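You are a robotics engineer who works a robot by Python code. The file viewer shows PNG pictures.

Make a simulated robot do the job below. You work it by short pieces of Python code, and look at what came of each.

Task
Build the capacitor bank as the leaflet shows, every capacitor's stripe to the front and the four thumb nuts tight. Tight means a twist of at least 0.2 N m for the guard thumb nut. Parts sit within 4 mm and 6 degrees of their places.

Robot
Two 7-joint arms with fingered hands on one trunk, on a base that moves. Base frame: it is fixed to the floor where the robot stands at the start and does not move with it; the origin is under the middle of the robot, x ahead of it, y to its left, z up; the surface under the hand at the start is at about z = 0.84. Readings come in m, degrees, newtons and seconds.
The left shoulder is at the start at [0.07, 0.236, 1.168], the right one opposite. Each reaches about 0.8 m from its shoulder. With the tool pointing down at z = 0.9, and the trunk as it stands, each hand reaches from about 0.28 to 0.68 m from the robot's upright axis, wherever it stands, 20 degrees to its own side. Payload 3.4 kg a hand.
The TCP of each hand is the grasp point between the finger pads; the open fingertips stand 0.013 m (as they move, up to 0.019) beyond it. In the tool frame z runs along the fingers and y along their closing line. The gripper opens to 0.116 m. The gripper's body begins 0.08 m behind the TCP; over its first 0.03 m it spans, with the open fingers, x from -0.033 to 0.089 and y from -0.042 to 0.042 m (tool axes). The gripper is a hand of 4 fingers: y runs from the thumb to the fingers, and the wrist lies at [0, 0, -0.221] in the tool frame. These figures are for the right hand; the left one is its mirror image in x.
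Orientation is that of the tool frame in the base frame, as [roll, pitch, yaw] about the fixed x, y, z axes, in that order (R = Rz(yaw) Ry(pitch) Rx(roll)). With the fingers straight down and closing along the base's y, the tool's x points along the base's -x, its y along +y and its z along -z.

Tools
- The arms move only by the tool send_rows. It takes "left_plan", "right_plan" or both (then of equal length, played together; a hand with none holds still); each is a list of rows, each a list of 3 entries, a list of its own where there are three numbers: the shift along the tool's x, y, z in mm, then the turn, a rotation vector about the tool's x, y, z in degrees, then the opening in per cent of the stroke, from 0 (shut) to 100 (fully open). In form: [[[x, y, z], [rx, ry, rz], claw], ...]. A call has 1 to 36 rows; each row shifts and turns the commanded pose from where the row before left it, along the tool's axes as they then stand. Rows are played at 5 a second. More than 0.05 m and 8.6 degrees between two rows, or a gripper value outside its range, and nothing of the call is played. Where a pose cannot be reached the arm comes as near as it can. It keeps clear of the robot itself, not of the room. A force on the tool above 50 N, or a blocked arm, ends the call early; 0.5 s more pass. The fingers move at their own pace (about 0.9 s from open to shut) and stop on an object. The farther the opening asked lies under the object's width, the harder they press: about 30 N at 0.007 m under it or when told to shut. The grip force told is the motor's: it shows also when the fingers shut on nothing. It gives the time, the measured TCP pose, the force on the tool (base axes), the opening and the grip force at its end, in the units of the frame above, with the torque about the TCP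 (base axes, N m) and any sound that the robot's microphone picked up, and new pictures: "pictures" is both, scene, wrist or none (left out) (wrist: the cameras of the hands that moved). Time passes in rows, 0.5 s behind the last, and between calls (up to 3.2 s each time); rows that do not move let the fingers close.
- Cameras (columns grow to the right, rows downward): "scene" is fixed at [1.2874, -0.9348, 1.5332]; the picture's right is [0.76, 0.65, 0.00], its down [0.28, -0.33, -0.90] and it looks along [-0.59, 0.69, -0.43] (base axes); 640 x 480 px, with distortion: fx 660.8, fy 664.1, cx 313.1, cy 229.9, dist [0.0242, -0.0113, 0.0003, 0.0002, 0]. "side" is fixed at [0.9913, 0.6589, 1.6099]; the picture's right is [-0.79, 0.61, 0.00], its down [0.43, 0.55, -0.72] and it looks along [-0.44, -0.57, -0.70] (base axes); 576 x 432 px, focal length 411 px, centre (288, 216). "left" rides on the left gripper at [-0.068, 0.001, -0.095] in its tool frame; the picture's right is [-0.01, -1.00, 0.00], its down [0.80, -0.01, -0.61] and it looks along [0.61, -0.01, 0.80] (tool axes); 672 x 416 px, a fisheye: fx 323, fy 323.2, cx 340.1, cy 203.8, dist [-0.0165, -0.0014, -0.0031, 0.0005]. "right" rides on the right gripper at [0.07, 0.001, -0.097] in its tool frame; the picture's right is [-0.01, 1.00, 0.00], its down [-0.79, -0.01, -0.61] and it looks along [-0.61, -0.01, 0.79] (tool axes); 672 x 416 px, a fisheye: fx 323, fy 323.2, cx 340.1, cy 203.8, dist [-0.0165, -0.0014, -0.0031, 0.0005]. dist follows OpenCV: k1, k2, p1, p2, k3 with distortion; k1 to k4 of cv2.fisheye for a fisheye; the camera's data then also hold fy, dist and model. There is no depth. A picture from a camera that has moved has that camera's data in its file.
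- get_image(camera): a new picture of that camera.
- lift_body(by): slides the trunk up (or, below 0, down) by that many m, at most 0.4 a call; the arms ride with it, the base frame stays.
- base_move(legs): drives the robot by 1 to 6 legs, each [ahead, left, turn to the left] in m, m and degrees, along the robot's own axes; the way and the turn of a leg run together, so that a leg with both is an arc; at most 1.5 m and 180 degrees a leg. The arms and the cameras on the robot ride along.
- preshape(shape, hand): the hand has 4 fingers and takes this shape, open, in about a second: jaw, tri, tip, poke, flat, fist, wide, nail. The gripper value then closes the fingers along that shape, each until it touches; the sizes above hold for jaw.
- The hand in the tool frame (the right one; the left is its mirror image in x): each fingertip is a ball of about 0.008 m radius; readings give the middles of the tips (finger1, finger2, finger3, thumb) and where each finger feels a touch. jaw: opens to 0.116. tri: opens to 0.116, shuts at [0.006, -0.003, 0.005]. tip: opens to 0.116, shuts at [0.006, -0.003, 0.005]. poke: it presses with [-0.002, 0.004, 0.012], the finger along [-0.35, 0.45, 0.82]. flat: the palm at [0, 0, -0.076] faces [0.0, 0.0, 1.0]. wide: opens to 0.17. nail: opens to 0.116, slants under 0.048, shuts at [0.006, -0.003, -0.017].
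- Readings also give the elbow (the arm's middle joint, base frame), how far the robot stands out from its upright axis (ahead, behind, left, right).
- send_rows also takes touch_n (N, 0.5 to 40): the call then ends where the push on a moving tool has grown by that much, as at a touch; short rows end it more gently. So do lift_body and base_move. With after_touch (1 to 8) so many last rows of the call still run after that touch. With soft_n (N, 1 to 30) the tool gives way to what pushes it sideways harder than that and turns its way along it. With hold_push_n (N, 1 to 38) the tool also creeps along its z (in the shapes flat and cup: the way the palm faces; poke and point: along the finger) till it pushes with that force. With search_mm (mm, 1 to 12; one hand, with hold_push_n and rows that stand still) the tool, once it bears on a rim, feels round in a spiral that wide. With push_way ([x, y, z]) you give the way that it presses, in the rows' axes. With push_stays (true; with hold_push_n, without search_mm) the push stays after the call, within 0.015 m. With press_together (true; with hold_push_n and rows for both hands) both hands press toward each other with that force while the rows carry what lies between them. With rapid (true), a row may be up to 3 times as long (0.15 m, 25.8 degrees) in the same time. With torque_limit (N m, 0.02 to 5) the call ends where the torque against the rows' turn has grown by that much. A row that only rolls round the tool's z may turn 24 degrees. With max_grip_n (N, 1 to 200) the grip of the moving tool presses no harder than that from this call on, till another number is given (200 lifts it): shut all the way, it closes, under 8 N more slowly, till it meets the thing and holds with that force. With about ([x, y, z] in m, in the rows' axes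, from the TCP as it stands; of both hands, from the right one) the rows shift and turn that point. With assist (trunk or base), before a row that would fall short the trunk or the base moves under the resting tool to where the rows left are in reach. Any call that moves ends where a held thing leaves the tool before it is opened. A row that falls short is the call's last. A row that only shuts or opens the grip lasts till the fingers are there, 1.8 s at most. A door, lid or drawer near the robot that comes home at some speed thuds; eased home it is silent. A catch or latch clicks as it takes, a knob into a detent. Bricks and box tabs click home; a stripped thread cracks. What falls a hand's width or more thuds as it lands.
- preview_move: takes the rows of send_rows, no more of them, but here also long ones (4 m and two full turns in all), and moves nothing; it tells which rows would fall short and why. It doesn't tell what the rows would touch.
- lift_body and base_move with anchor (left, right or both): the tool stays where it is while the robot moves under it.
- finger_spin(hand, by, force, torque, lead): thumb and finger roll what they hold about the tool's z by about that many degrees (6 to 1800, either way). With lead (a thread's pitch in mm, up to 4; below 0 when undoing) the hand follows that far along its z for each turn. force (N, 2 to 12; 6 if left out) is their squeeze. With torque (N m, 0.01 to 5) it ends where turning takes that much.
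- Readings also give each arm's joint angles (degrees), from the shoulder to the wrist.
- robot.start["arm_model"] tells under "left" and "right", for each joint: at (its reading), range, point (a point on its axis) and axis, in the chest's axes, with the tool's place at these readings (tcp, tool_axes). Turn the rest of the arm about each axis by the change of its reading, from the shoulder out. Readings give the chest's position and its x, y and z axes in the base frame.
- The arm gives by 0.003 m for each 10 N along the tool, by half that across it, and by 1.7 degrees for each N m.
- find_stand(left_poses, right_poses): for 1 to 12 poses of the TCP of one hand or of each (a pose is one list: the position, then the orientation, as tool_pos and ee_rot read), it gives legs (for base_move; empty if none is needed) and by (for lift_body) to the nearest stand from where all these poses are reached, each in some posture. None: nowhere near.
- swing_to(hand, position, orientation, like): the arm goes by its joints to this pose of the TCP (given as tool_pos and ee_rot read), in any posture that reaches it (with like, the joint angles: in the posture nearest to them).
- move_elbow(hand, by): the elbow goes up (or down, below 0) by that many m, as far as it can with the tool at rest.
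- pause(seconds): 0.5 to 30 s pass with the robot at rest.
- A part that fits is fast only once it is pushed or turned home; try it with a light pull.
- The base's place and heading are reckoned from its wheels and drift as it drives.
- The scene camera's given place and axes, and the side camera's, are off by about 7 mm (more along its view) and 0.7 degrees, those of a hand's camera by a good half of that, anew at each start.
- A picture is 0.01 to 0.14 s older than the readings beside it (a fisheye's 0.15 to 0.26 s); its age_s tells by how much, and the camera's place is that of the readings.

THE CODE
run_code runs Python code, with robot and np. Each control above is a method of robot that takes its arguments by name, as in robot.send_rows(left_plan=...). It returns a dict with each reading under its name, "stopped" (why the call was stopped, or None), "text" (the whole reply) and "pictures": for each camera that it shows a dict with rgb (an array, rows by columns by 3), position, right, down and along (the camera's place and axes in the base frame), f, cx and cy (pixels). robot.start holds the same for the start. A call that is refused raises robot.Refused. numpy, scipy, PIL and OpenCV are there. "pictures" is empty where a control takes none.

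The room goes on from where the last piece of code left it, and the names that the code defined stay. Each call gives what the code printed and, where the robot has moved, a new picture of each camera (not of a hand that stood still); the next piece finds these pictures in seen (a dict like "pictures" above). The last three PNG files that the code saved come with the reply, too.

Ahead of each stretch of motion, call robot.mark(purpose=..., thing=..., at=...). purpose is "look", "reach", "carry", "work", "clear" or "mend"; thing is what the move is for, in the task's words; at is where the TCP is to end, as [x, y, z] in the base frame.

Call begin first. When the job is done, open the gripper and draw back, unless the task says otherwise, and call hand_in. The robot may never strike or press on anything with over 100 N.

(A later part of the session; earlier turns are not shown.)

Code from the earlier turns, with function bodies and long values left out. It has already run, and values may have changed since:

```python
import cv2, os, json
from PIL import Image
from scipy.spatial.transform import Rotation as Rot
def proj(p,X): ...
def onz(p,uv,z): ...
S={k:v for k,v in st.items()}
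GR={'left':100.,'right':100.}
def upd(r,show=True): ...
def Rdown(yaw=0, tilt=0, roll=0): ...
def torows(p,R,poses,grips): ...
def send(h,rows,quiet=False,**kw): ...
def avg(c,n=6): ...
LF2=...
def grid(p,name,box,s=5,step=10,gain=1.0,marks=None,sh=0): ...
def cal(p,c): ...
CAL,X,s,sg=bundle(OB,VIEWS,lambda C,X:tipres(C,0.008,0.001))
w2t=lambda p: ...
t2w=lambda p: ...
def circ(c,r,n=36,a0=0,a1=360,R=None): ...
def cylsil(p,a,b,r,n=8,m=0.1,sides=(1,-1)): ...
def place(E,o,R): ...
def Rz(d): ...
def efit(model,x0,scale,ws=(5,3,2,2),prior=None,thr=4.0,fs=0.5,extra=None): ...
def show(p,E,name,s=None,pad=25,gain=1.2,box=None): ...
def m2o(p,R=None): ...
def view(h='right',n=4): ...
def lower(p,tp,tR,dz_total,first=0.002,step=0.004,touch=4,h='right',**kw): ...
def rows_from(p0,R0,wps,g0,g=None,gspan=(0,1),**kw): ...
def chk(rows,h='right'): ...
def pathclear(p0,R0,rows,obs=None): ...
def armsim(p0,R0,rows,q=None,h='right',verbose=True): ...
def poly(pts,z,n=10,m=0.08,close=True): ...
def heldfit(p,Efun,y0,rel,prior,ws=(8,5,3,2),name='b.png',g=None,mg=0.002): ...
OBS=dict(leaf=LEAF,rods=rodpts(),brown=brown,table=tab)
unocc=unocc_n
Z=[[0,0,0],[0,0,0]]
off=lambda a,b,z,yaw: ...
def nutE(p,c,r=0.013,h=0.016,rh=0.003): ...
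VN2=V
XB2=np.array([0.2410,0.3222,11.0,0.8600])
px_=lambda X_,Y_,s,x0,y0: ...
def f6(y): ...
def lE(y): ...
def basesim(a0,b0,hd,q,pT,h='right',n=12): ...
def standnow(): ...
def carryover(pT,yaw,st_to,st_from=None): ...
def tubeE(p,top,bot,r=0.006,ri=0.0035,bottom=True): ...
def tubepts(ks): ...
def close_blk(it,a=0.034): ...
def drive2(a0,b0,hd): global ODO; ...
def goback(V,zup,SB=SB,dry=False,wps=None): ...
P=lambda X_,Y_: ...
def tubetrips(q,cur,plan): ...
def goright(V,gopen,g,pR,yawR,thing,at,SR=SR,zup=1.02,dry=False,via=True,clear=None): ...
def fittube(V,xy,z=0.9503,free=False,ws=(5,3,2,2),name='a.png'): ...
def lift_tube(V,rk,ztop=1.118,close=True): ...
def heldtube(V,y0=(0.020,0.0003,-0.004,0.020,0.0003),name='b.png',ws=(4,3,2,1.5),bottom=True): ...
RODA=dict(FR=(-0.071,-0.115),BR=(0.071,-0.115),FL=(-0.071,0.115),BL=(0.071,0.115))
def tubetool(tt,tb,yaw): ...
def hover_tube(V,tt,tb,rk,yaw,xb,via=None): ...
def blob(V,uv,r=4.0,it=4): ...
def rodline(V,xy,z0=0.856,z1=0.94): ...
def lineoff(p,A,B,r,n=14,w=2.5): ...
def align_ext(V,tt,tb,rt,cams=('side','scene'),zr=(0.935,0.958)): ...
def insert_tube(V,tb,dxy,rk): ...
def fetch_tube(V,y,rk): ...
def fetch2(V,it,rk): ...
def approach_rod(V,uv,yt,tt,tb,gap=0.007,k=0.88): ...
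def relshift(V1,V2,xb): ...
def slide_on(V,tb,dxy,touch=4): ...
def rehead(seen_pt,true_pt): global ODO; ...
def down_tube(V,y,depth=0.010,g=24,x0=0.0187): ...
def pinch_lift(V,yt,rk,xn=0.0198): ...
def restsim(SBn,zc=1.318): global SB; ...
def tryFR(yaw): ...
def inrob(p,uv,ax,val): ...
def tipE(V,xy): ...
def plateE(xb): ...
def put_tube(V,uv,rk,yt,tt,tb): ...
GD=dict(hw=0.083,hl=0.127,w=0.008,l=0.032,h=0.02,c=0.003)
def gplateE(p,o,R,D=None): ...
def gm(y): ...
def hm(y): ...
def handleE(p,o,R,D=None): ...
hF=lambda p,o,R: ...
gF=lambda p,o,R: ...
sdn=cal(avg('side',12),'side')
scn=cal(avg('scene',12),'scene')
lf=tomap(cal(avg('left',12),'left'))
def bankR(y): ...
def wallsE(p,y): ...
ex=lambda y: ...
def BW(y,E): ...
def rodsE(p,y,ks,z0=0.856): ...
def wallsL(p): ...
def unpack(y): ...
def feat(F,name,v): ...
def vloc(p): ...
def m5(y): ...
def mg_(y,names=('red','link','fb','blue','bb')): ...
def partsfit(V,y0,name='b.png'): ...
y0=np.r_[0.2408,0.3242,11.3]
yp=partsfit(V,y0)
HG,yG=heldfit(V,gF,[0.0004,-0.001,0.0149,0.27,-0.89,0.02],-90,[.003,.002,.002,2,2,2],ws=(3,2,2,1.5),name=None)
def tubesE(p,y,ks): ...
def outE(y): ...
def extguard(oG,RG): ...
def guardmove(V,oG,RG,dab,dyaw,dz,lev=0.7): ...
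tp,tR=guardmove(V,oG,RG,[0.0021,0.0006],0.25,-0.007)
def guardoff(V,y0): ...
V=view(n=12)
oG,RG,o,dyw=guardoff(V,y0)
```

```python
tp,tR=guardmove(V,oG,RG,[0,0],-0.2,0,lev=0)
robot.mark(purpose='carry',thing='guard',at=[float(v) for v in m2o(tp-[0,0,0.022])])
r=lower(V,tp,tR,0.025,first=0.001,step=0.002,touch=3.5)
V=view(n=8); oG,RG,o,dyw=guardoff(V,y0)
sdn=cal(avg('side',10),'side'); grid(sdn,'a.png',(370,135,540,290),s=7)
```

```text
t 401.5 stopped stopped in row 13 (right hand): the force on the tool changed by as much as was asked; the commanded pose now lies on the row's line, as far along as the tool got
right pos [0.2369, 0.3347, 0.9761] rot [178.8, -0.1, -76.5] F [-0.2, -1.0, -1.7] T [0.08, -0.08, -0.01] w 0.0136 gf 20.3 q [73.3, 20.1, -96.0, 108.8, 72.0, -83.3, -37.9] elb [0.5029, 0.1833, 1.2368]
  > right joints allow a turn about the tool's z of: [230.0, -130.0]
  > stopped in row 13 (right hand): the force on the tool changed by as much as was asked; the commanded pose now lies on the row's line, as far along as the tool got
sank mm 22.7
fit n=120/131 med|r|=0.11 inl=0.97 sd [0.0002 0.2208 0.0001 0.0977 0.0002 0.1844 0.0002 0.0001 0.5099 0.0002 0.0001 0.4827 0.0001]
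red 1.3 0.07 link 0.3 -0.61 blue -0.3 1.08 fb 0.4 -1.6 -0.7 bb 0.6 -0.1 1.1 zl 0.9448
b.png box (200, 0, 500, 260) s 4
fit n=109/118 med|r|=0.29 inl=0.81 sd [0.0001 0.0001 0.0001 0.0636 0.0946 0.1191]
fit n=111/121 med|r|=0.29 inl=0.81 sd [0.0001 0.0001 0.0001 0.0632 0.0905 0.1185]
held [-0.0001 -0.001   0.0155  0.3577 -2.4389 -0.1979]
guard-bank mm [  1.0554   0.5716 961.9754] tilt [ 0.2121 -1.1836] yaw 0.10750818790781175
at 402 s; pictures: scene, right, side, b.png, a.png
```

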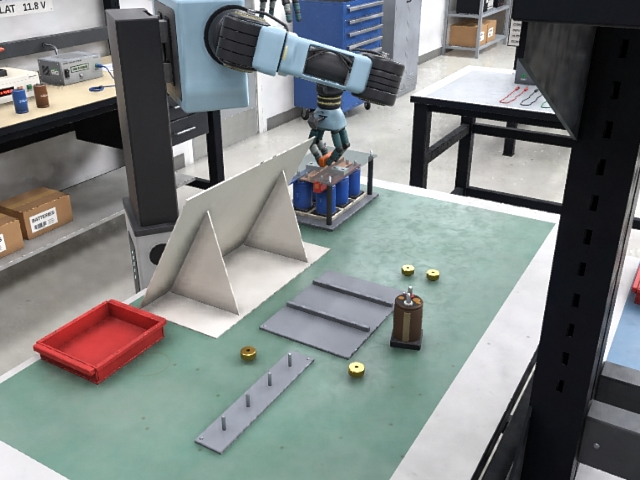

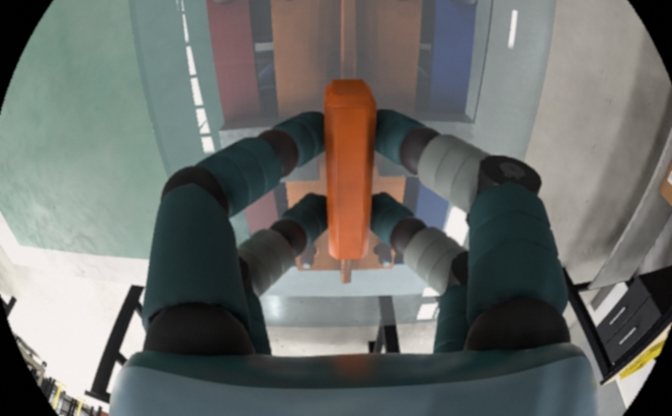

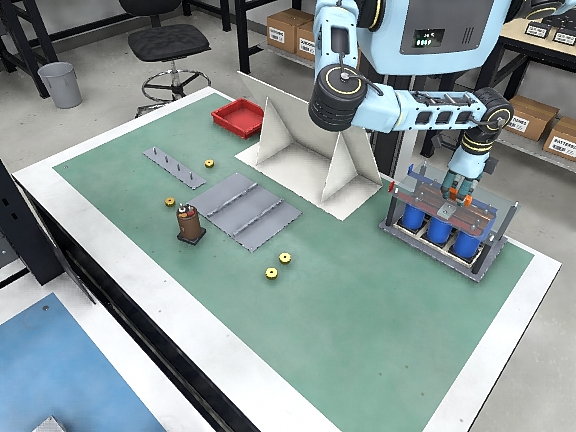

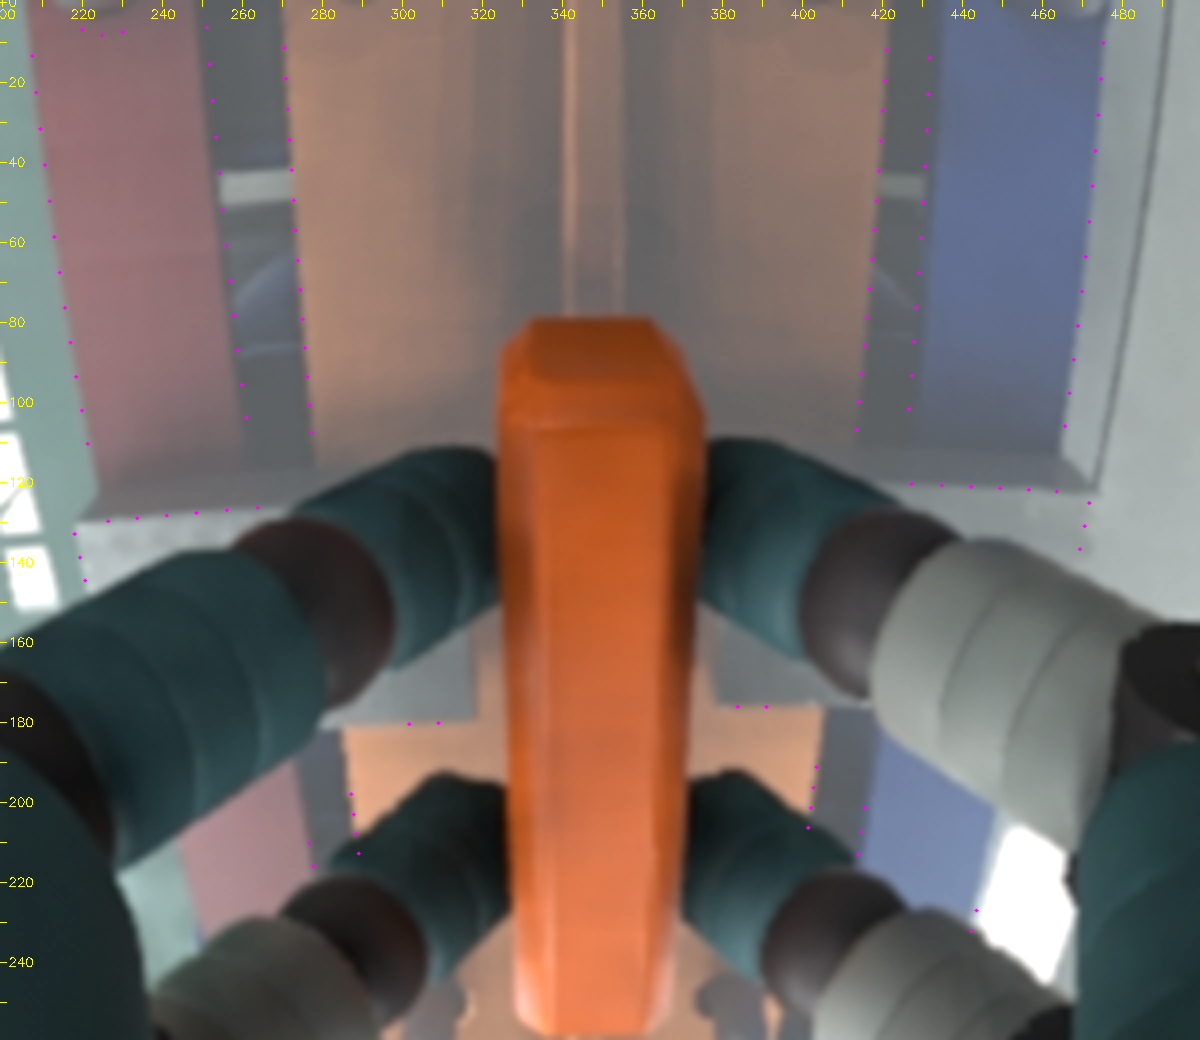

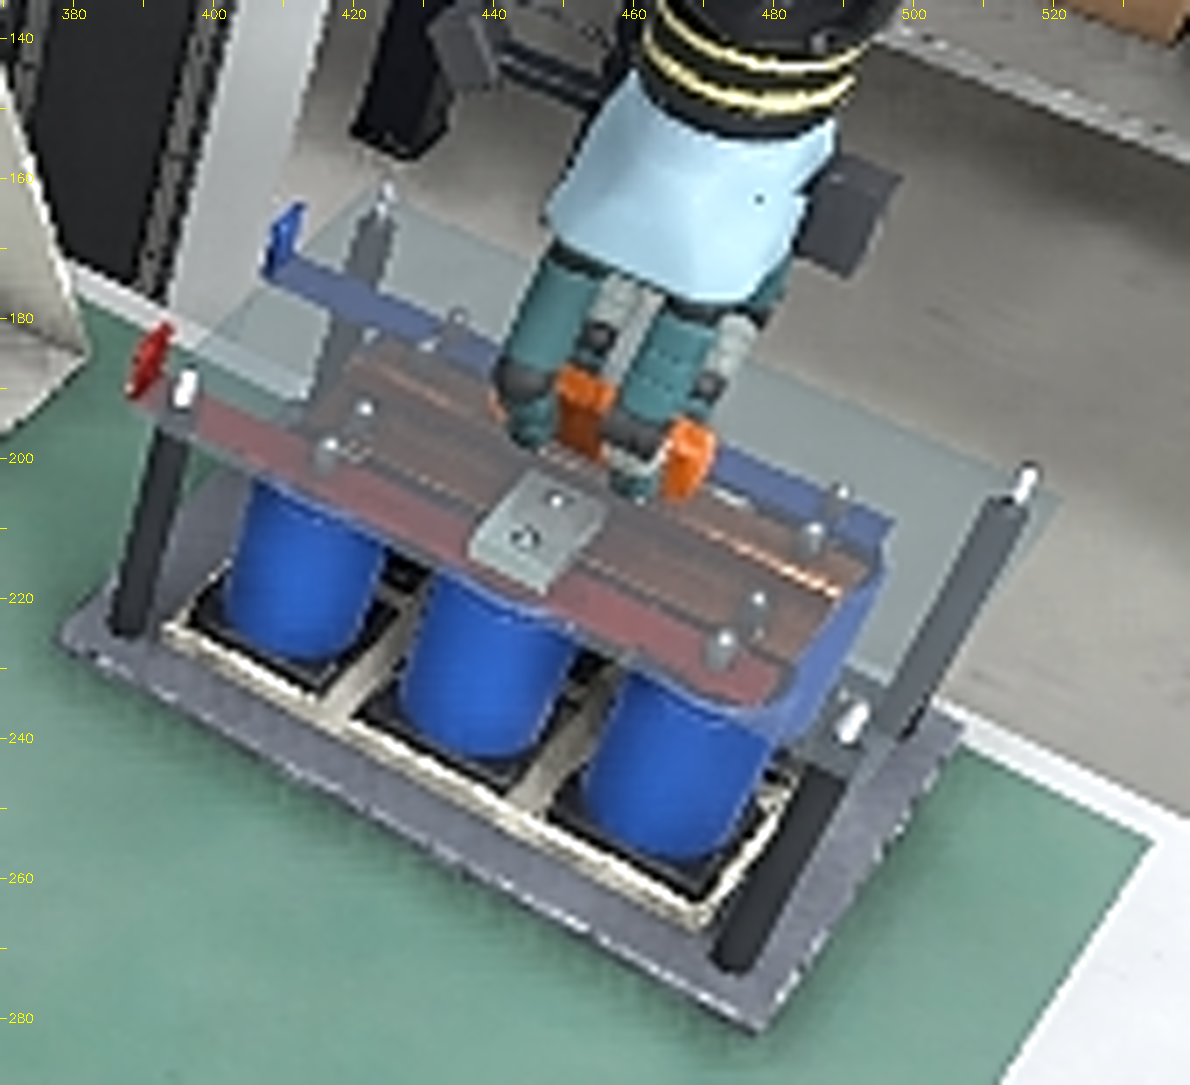

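```python
import inspect
V=view()
Image.fromarray(cv2.resize(V['rgb'],None,fx=1.8,fy=1.8,interpolation=cv2.INTER_CUBIC)).save('a.png')
ps=cal(avg('side',10),'side'); pc=cal(avg('scene',10),'scene')
Image.fromarray(cv2.resize(ps['rgb'],None,fx=2,fy=2,interpolation=cv2.INTER_CUBIC)).save('b.png')
Image.fromarray(cv2.resize(pc['rgb'],None,fx=2,fy=2,interpolation=cv2.INTER_CUBIC)).save('c.png')
import glob; print(sorted(glob.glob('*.png')))
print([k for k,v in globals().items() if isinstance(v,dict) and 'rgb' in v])
```

```text
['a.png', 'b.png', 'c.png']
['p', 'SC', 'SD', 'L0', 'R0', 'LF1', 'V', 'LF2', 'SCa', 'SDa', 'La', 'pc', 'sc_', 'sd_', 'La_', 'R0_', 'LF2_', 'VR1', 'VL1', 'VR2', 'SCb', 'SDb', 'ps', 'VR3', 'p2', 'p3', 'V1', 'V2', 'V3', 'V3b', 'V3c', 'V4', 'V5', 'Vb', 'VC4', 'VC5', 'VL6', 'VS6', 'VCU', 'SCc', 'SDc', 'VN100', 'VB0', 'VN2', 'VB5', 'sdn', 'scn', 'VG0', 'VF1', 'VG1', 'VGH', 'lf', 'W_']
at 402 s; pictures: a.png, b.png, c.png
```

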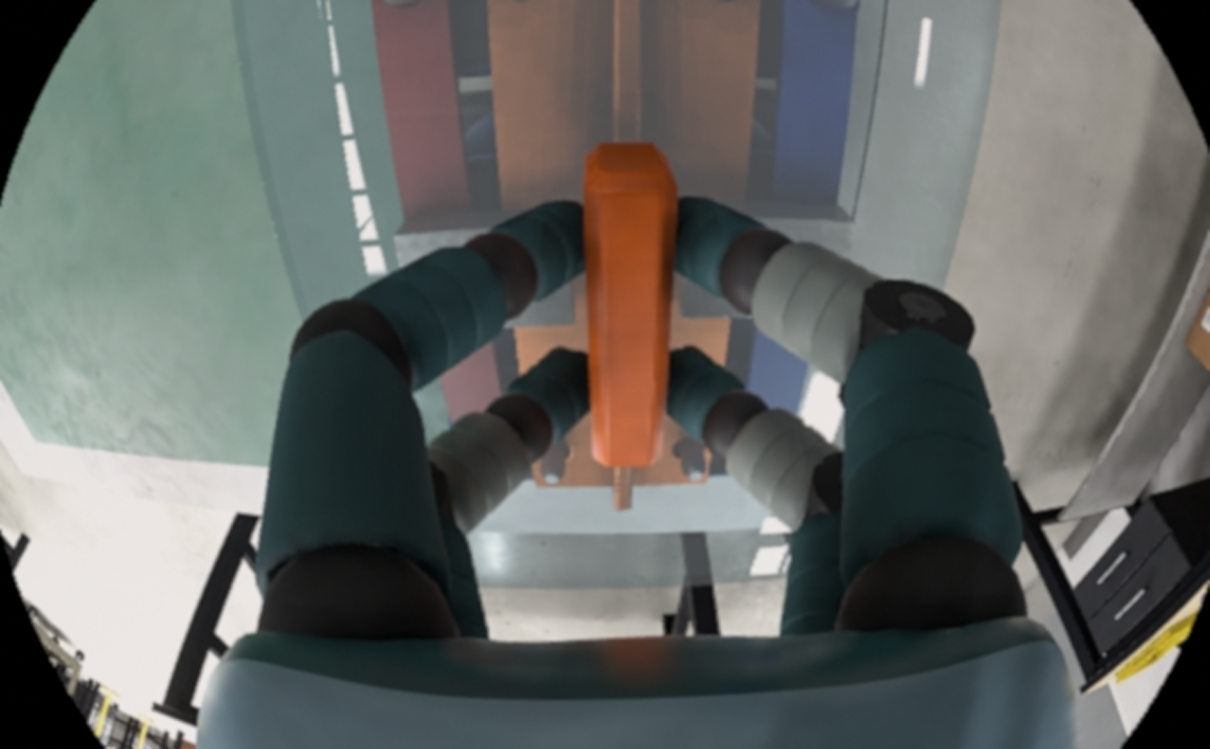

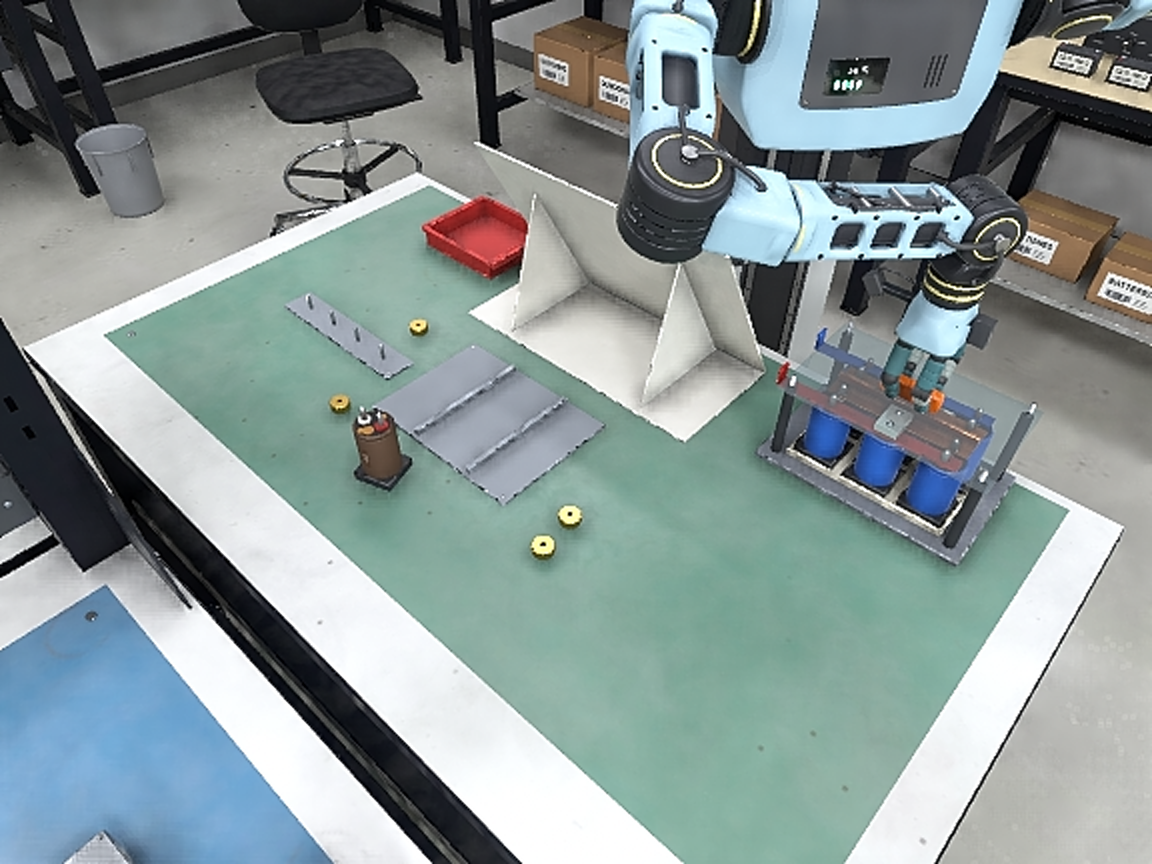

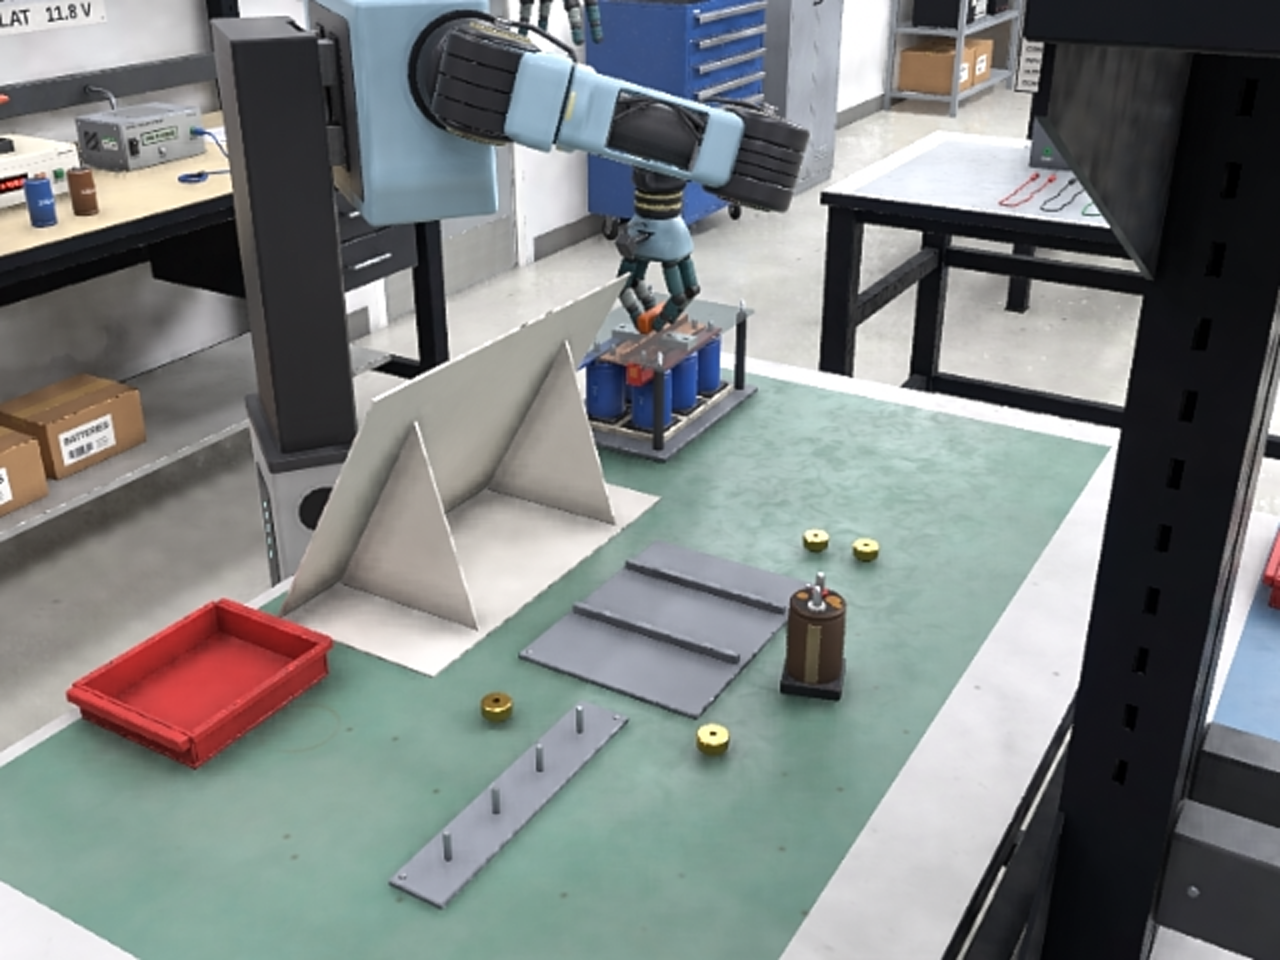

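```python
Image.fromarray(cv2.resize(LF2['rgb'],None,fx=2,fy=2,interpolation=cv2.INTER_CUBIC)).save('a.png')
uv=proj(VN2,np.array([X['N2'],X['N1']])); print(uv,X['N1'],X['N2'],VN2['tp'])
Image.fromarray(cv2.resize(VN2['rgb'],None,fx=1.8,fy=1.8,interpolation=cv2.INTER_CUBIC)).save('b.png')
u=proj(pc,np.array([X['N%d'%i] for i in (1,2,3,4)])); print(u)
grid(pc,'c.png',(230,255,450,390),5)
```

```text
[[354.9441 265.1068]
 [448.1507 263.5041]] [0.6097 0.1507 0.8558] [0.6614 0.1676 0.8558] [0.6881 0.1038 0.8763]
[[407.3101 267.2907]
 [432.4382 271.9279]
 [247.7433 350.34  ]
 [356.0658 366.4794]]
at 402 s; pictures: a.png, b.png, c.png
```

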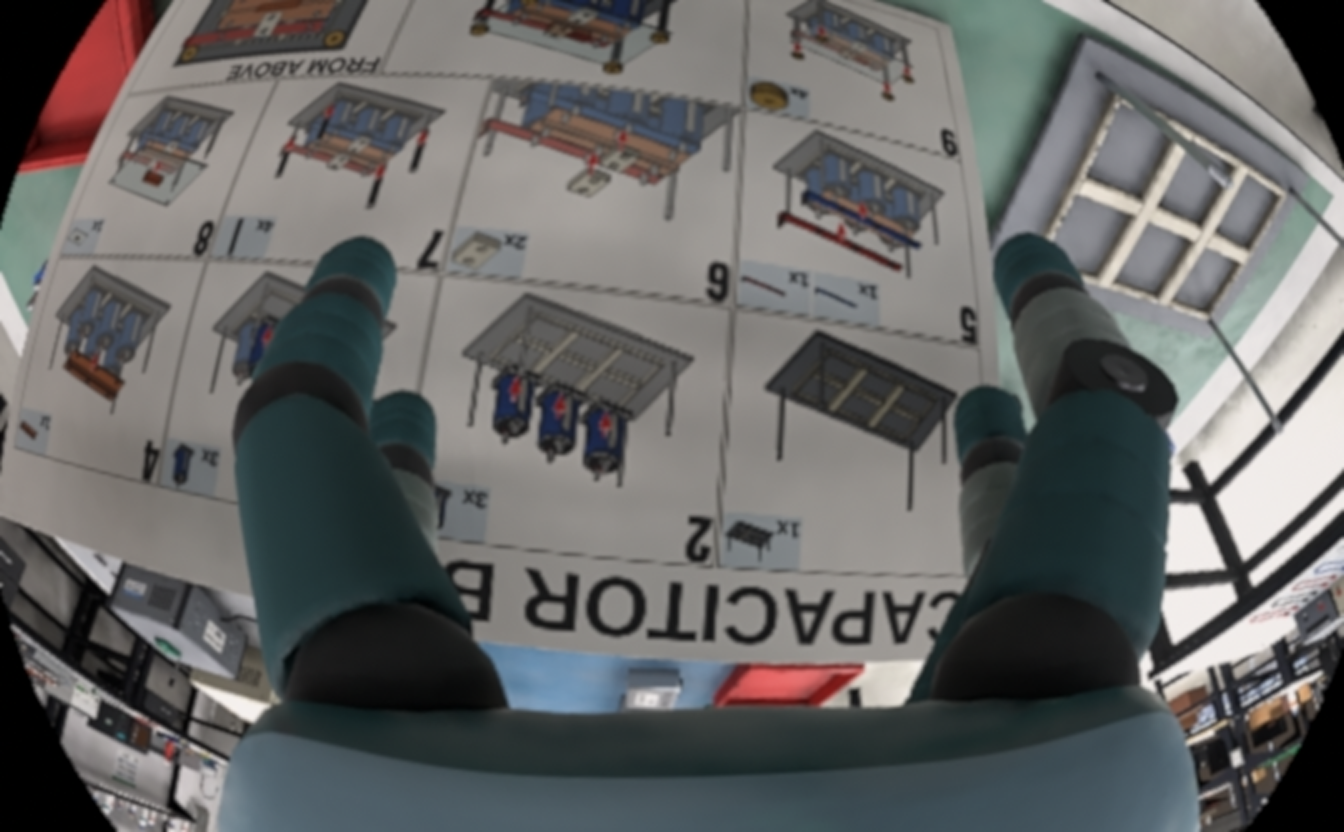

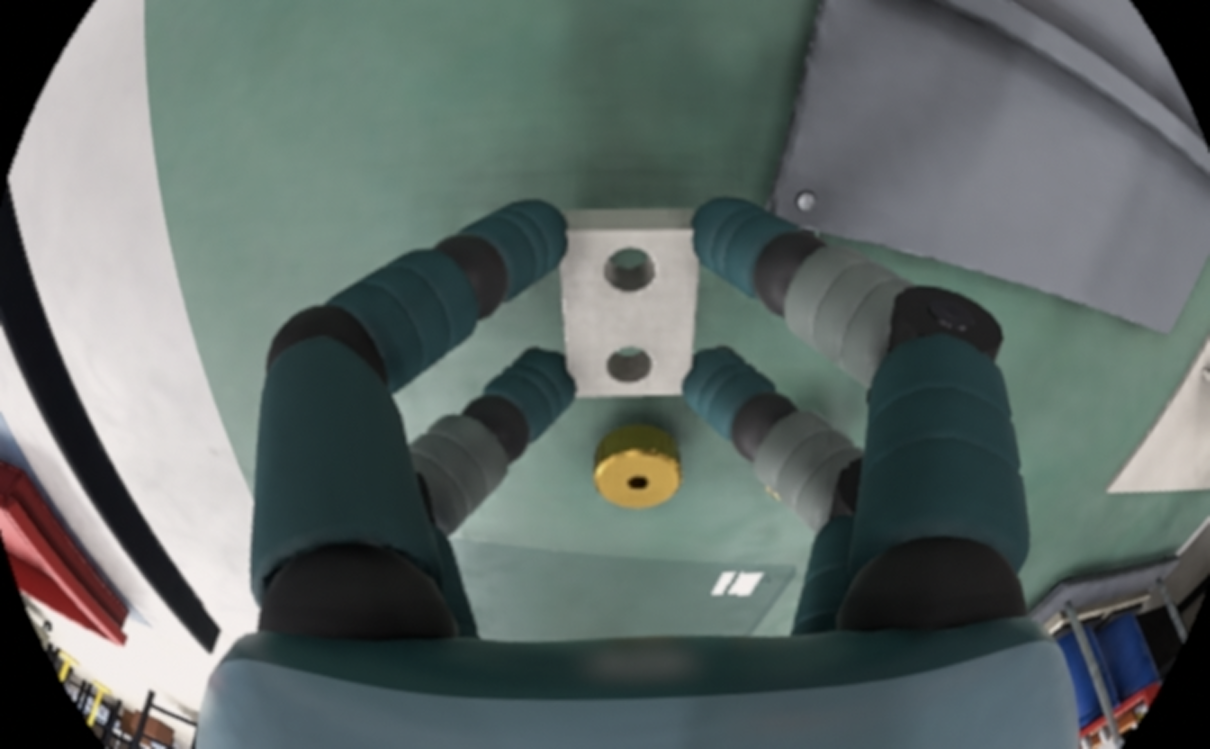

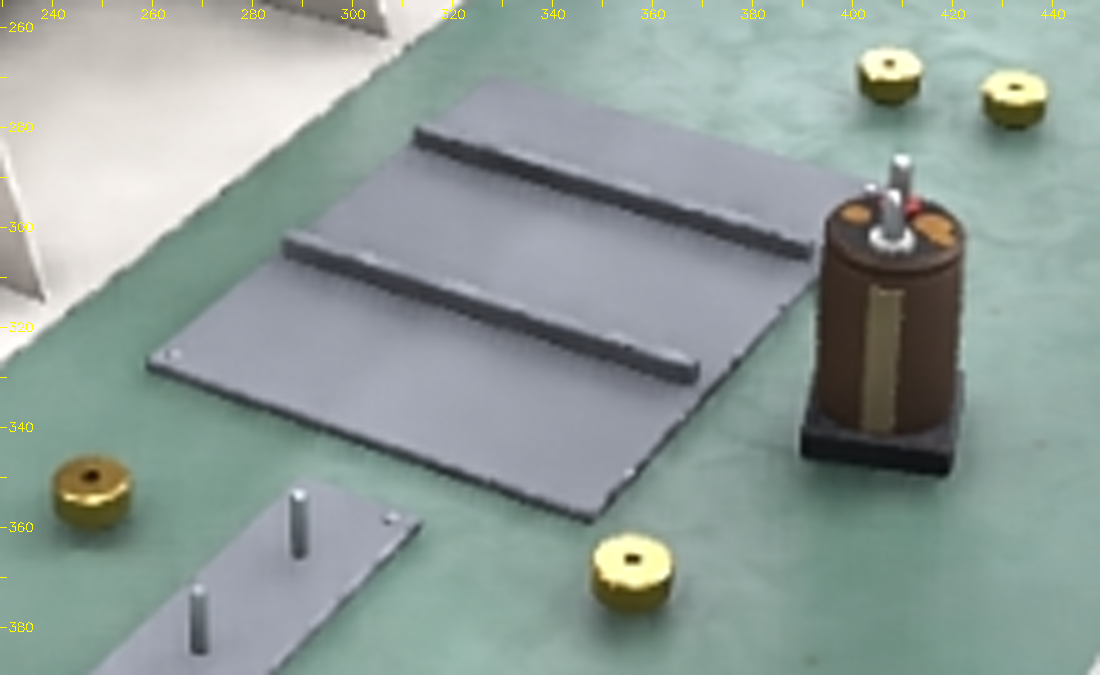

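```python
tgt=np.r_[V['tp'][:2],1.02]
robot.mark(purpose='clear',thing='guard',at=[float(v) for v in m2o(tgt)])
rows=[Z+[26]]+rows_from(V['tp'],V['tR'],[(tgt,V['tR'])],26,w=8.2)
print(len(rows),rows)
r=send('right',rows)
if not r['stopped']:
    r=robot.preshape(shape='tip',hand='right'); upd(r); GR['right']=100; print(r['text'])
V=view(); VG2=V
Image.fromarray(cv2.resize(V['rgb'],None,fx=1.8,fy=1.8,interpolation=cv2.INTER_CUBIC)).save('a.png')
```

```text
4 [[[0, 0, 0], [0, 0, 0], 26], [[0.03054736386710332, 0.2716923242378771, -12.39450927132924], [0.0, 0.0, 0.0], 26.0], [[0.046995944410928754, 0.4179881911352005, -19.068475802045217], [0.0, 0.0, 0.0], 26.0], [[0.023497972205463968, 0.20899409556759663, -9.534237901022442], [0.0, 0.0, 0.0], 26.0]]
t 403.5 stopped None
right pos [0.2351, 0.3355, 1.0174] rot [178.6, -0.3, -76.6] F [0.2, 0.2, 0.2] T [-0.02, 0.0, -0.01] w 0.029 gf 0.2 q [76.4, 20.6, -92.0, 111.5, 76.6, -87.5, -37.0] elb [0.5082, 0.1897, 1.2557]
  > right joints allow a turn about the tool's z of: [220.0, -130.0]
t 404.4 stopped None
t: 404.4
left_tool_pos: [-0.1929, 0.5902, 1.268]
left_ee_rot: [-179.9, 0.0, -95.0]
left_ft_force: [-0.2, 1.1, 0.3]
left_wrist_torque: [-0.01, 0.01, 0.0]
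left_grip_width: 0.116
left_grip_force: 0.1
left_shape: jaw
left_fingertips: [[-0.0193, 0.0657, 0.0051], [0.0185, 0.0665, 0.0047], [0.0191, -0.0662, 0.0055], [-0.019, -0.0661, 0.0053]]
left_joint angles: [131.1, 82.2, -104.7, 89.0, -85.0, 116.0, -63.0]
left_elbow: [-0.3116, 0.3411, 1.3538]
right_tool_pos: [0.2351, 0.3355, 1.0175]
right_ee_rot: [178.6, -0.5, -76.5]
right_ft_force: [0.2, -0.2, -0.6]
right_wrist_torque: [0.01, 0.01, -0.01]
right_grip_width: 0.1137
right_grip_force: 0.1
right_shape: tip
right_fingertips: [[0.0189, 0.0637, 0.0052], [-0.0185, 0.0635, 0.0052], [-0.0185, -0.0648, 0.0053], [0.0178, -0.0645, 0.0037]]
right_joint angles: [76.4, 20.6, -92.0, 111.5, 76.6, -87.5, -37.0]
right_elbow: [0.506, 0.1897, 1.2549]
trunk travel left (down, up): [-0.825, 0.115]
robot x, y, heading: [0.0916, 0.0178, 64.8]
stands out: [0.493, 0.263, 0.581, 0.356]
chest position: [0.0927, 0.0209, 1.3182]
chest axes: [[0.4203, 0.9074, -0.0023], [-0.9074, 0.4203, -0.0016], [-0.0005, 0.0028, 1.0]]
at 404 s; pictures: scene, right, side, a.png
```

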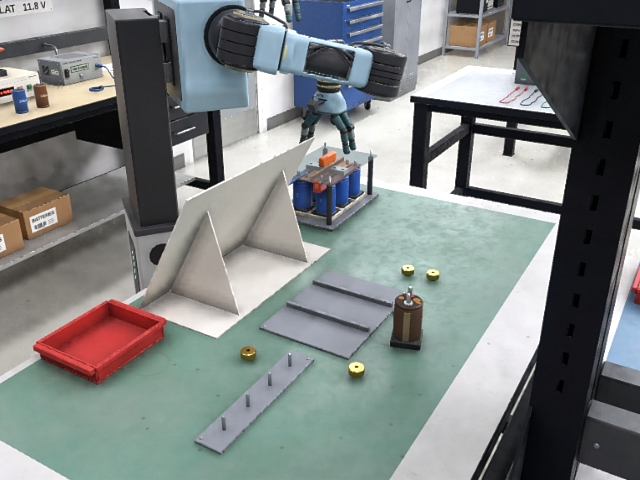

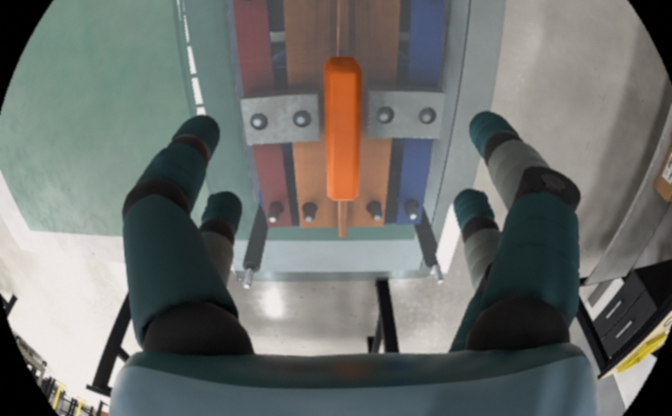

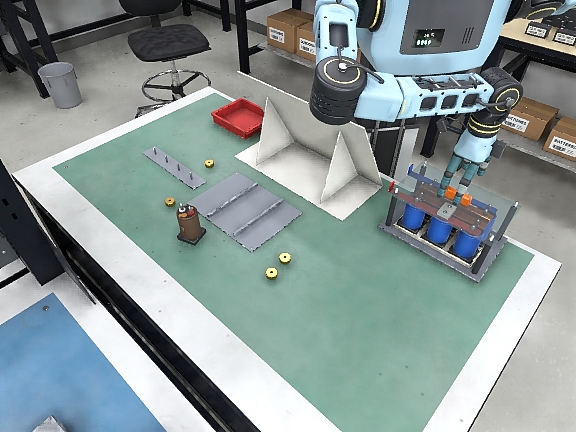

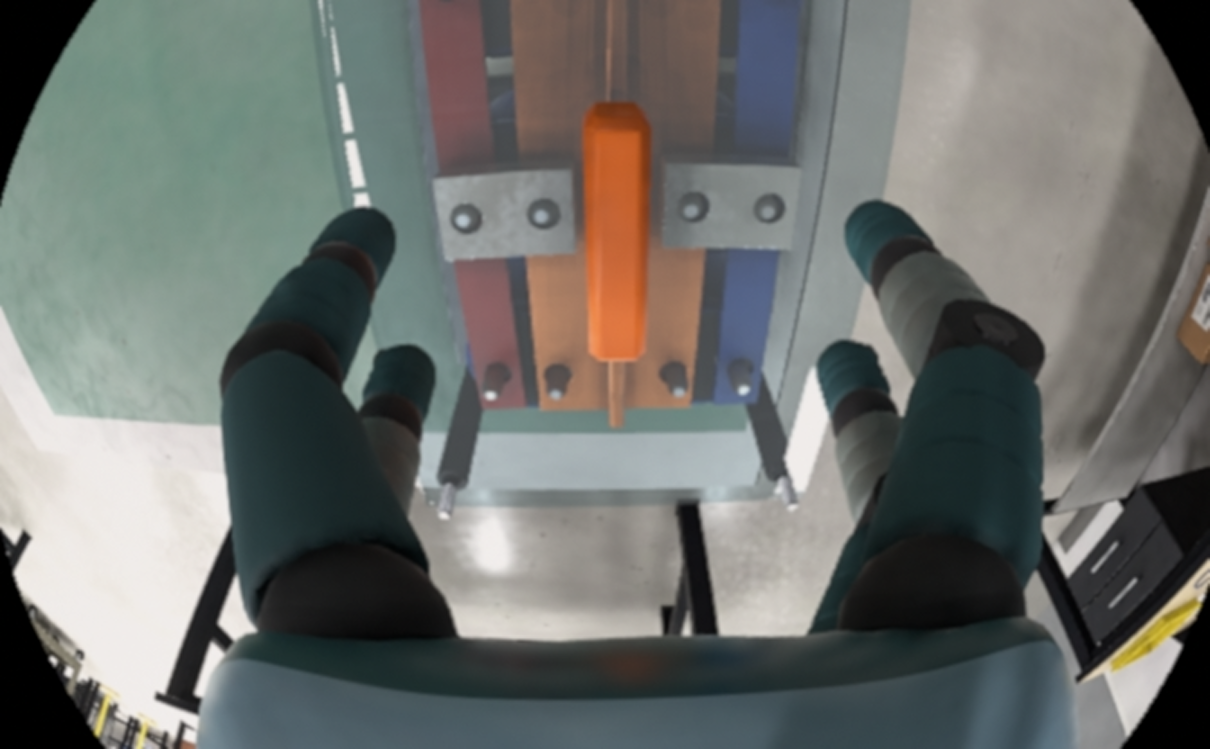

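```python
print({k:len(v) for k,v in OBS.items()})
OBS.pop('tubes',None)
n=w2t(X['N2']); a,b,z,yw=off(n[0],n[1],0.884,20)
y0=np.degrees(np.arctan2(*(V['tR'].apply([-1,0,0])[[1,0]])))
wps=[(t2w([0.52,0.22,1.02]),Rdown(62),0.10),(t2w([a,b,0.93]),Rdown(yw+11.3),0.04),(t2w([a,b,z]),Rdown(yw+11.3))]
rows=rows_from(V['tp'],V['tR'],wps,100,35,(0.2,0.7),w=8.2); chk(rows); cl=pathclear(V['tp'],V['tR'],rows,OBS); ac,q=armsim(V['tp'],V['tR'],rows); print(len(rows))
assert cl['leaf'][0]>20 and ac>0.03 and cl['rods'][0]>10
robot.mark(purpose='reach',thing='thumb nut',at=[float(v) for v in m2o(t2w([a,b,0.856]))])
r=send('right',rows); print(S['right_fingertips'])
V=view(); VN=V
show(V,nutE(V,X['N2']-[0,0,0.004],0.0125,0.012),'a.png')
```

```text
{'leaf': 1290, 'rods': 96, 'brown': 144, 'table': 16800, 'tubes': 176}
clearance mm,row,sphere {'leaf': (96, 4, 28), 'rods': (86, 1, 12), 'brown': (165, 13, 15), 'table': (27, 13, 12)}
arm clearance mm 126 row 0 Dmax 0.457 q end [ 62.  74. -94.  88.  83. -59. -43.] psi 17 elbow [ 0.5712 -0.1842  1.2658]
14
t 408.4 stopped None
right pos [0.6807, 0.2043, 0.882] rot [-179.9, 0.1, -146.6] F [0.1, -0.2, -0.1] T [-0.02, -0.02, -0.02] w 0.0395 gf 0.1 q [60.4, 74.0, -92.5, 86.3, 82.8, -58.6, -43.8] elb [0.6056, -0.041, 1.2671]
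  > right joints allow a turn about the tool's z of: [210.0, -120.0]
[[0.0186, 0.0278, 0.0046], [-0.0196, 0.0276, 0.0047], [-0.0186, -0.0282, 0.0046], [0.0183, -0.0281, 0.0053]]
a.png box (297, 35, 406, 146) s 8
at 408 s; pictures: scene, right, side, a.png
```

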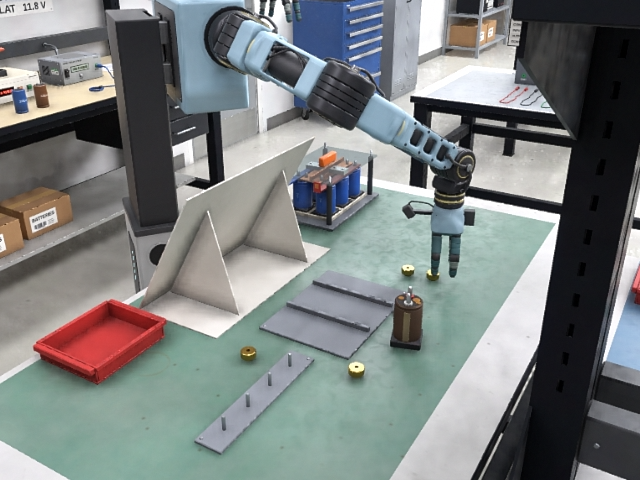

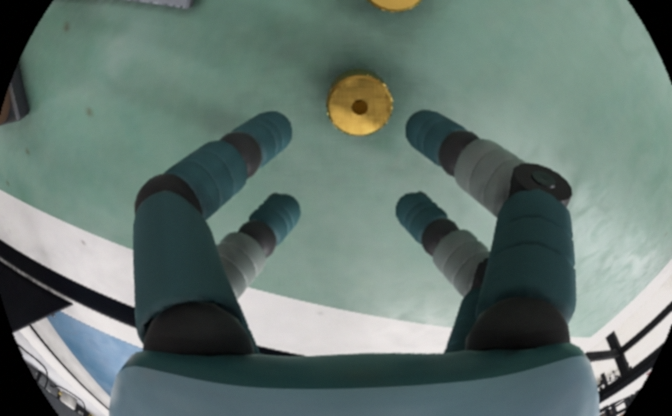

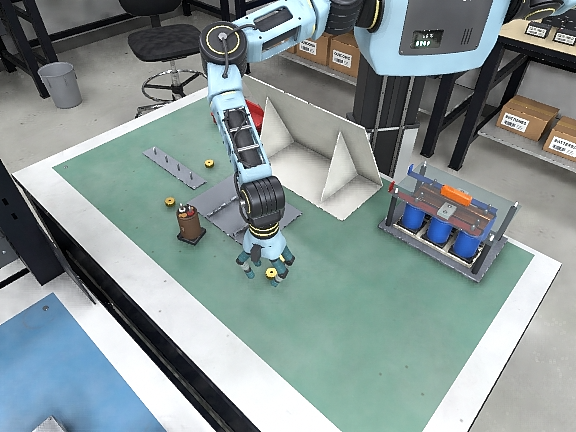

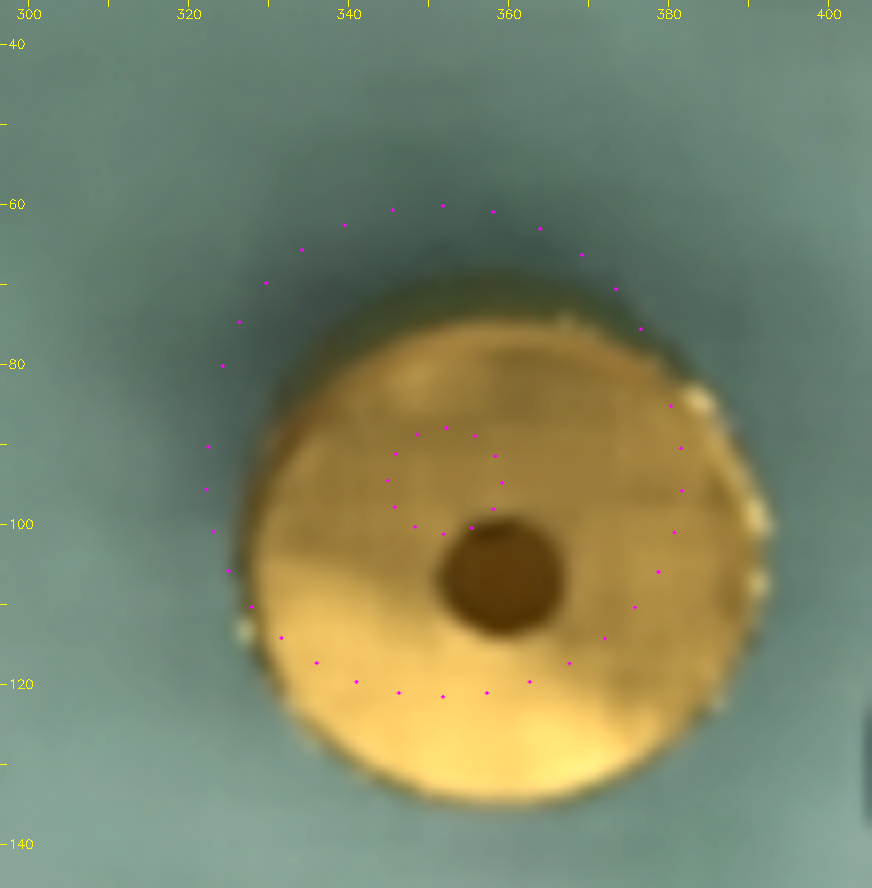

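```python
def nutE2(p,c,r=0.0135,h=0.012,rh=0.0032):
    az=np.degrees(np.arctan2(*(p['position']-c)[[1,0]]))
    return np.vstack([circ(c,r,24,az+80,az+280),circ(c-[0,0,h],r,10,az-50,az+50),circ(c,rh,16)])
c0=onz(V,[359,106.5],0.852); print(c0,w2t(c0))
x=efit(lambda x:[(V,nutE2(V,np.r_[x[:2],0.84+x[3]],x[2],x[3],x[4]))],[*c0[:2],0.0135,0.012,0.0032],[1e-3]*5,ws=(3,2,2)); print(x)
cN=np.r_[x[:2],0.84+x[3]]; print('in tool',V['tR'].inv().apply(cN-V['tp']))
show(V,nutE2(V,cN,x[2],x[3],x[4]),'a.png')
# the oblique picture of the same nut
c1=onz(VN2,[354.5,268],0.852)
x2=efit(lambda x:[(VN2,nutE2(VN2,np.r_[x[:2],0.84+x[3]],x[2],x[3],x[4]))],[*c1[:2],0.0135,0.012,0.0032],[1e-3]*5,ws=(3,2,2)); print(x2)
show(VN2,nutE2(VN2,np.r_[x2[:2],0.84+x2[3]],x2[2],x2[3],x2[4]),'b.png',gain=1.5)
```

```text
[0.6644 0.1728 0.852 ] [0.6854 0.0393 0.852 ]
fit n=49/50 med|r|=0.19 inl=0.92 sd [0.0002 0.0002 0.0001 0.0007 0.0001]
[0.6631 0.172  0.0127 0.0164 0.0033]
in tool [0.0197 0.0049 0.0268]
a.png box (303, 42, 415, 159) s 7.6923076923076925
fit n=50/50 med|r|=0.09 inl=0.98 sd [0.0001 0.0002 0.0001 0.0003 0.0001]
[0.6601 0.1724 0.0129 0.0135 0.003 ]
b.png box (306, 210, 401, 306) s 8
at 408 s; pictures: a.png, b.png
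```

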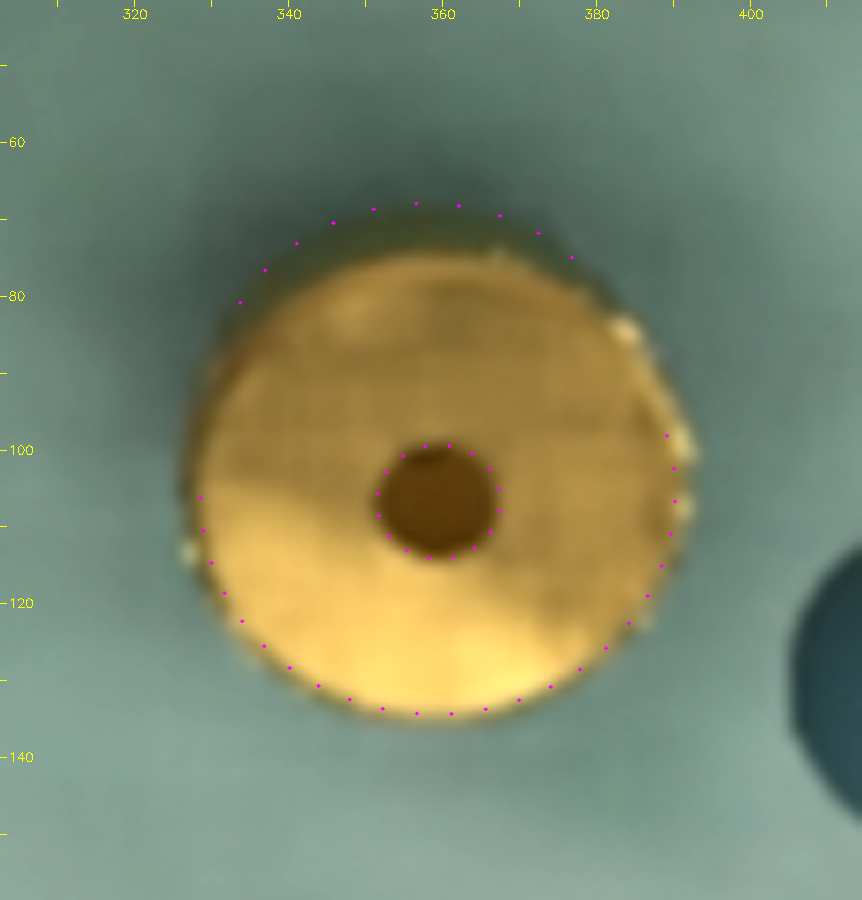

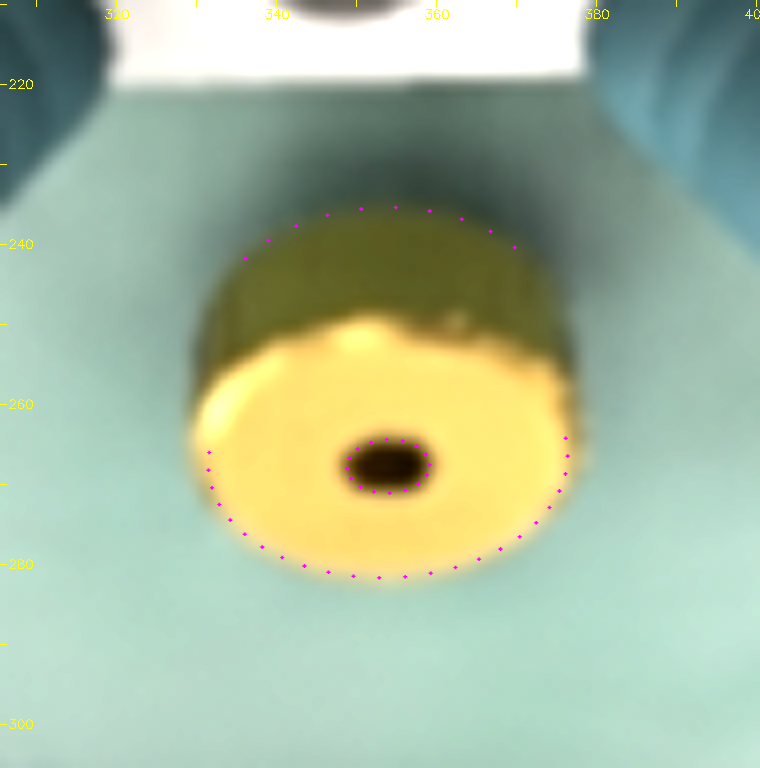

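```python
NH=0.0135
def nutE3(p,c,R=0.0138,h=NH,rh=0.0032,ch=0.0011):
    az=np.degrees(np.arctan2(*(p['position']-c)[[1,0]]))
    return np.vstack([circ(c-[0,0,0.0003],R-ch+0.0002,14,az+115,az+245),circ(c-[0,0,ch],R,4,az+75,az+95),circ(c-[0,0,ch],R,4,az-95,az-75),circ(c,rh,16)])
def nutfit(V,c0,z=0.84+NH):
    x=efit(lambda x:[(V,nutE3(V,np.r_[x[:2],z],x[2],rh=x[3]))],[*c0[:2],0.0138,0.0032],[1e-3]*4,ws=(4,3,2,2)); c=np.r_[x[:2],z]
    print('nut',w2t(c),'R',x[2:],'in tool',V['tR'].inv().apply(c-V['tp'])); return c
cN=nutfit(V,onz(V,[359,106.5],0.84+NH))
def picknut(V,cN,yaw,zt=0.8552):
    tR=Rdown(yaw+11.3); tp=cN-tR.apply([0.0192,0,0]); tp[:2]=V['tp'][:2]+0.9*(tp[:2]-V['tp'][:2]); dz=V['tp'][2]-zt; print('shift',(tp-V['tp'])[:2]*1000,'dz',dz)
    r=lower(V,tp,tR,dz,first=0.006,step=0.007,touch=4); return r
r=picknut(V,cN,20)
V=view(); print(V['tp']); cN2=nutfit(V,cN)
show(V,nutE3(V,cN2),'a.png',pad=60)
```

```text
fit n=38/38 med|r|=0.19 inl=0.92 sd [0.0001 0.0001 0.0001 0.0001]
nut [0.6849 0.0392 0.8535] R [0.0141 0.0034] in tool [0.0186 0.005  0.0297]
shift [-1.7833  4.098 ] dz 0.028074770906572954
t 410.0 stopped None
right pos [0.6784, 0.2111, 0.8542] rot [-179.9, 0.0, -146.6] F [0.2, 0.3, 0.9] T [0.05, 0.02, 0.02] w 0.0395 gf 0.0 q [58.6, 69.7, -94.6, 81.2, 83.1, -54.8, -44.0] elb [0.6016, -0.026, 1.2535]
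  > right joints allow a turn about the tool's z of: [210.0, -120.0]
sank mm 27.8
[0.6787 0.1826 0.8557]
fit n=37/38 med|r|=0.07 inl=0.89 sd [0.0001 0.0001 0.0001 0.0001]
nut [0.6839 0.0377 0.8535] R [0.0137 0.0033] in tool [ 0.0192 -0.0019  0.0022]
a.png box (243, 62, 443, 224) s 5.555555555555555
at 410 s; pictures: scene, right, side, a.png
```

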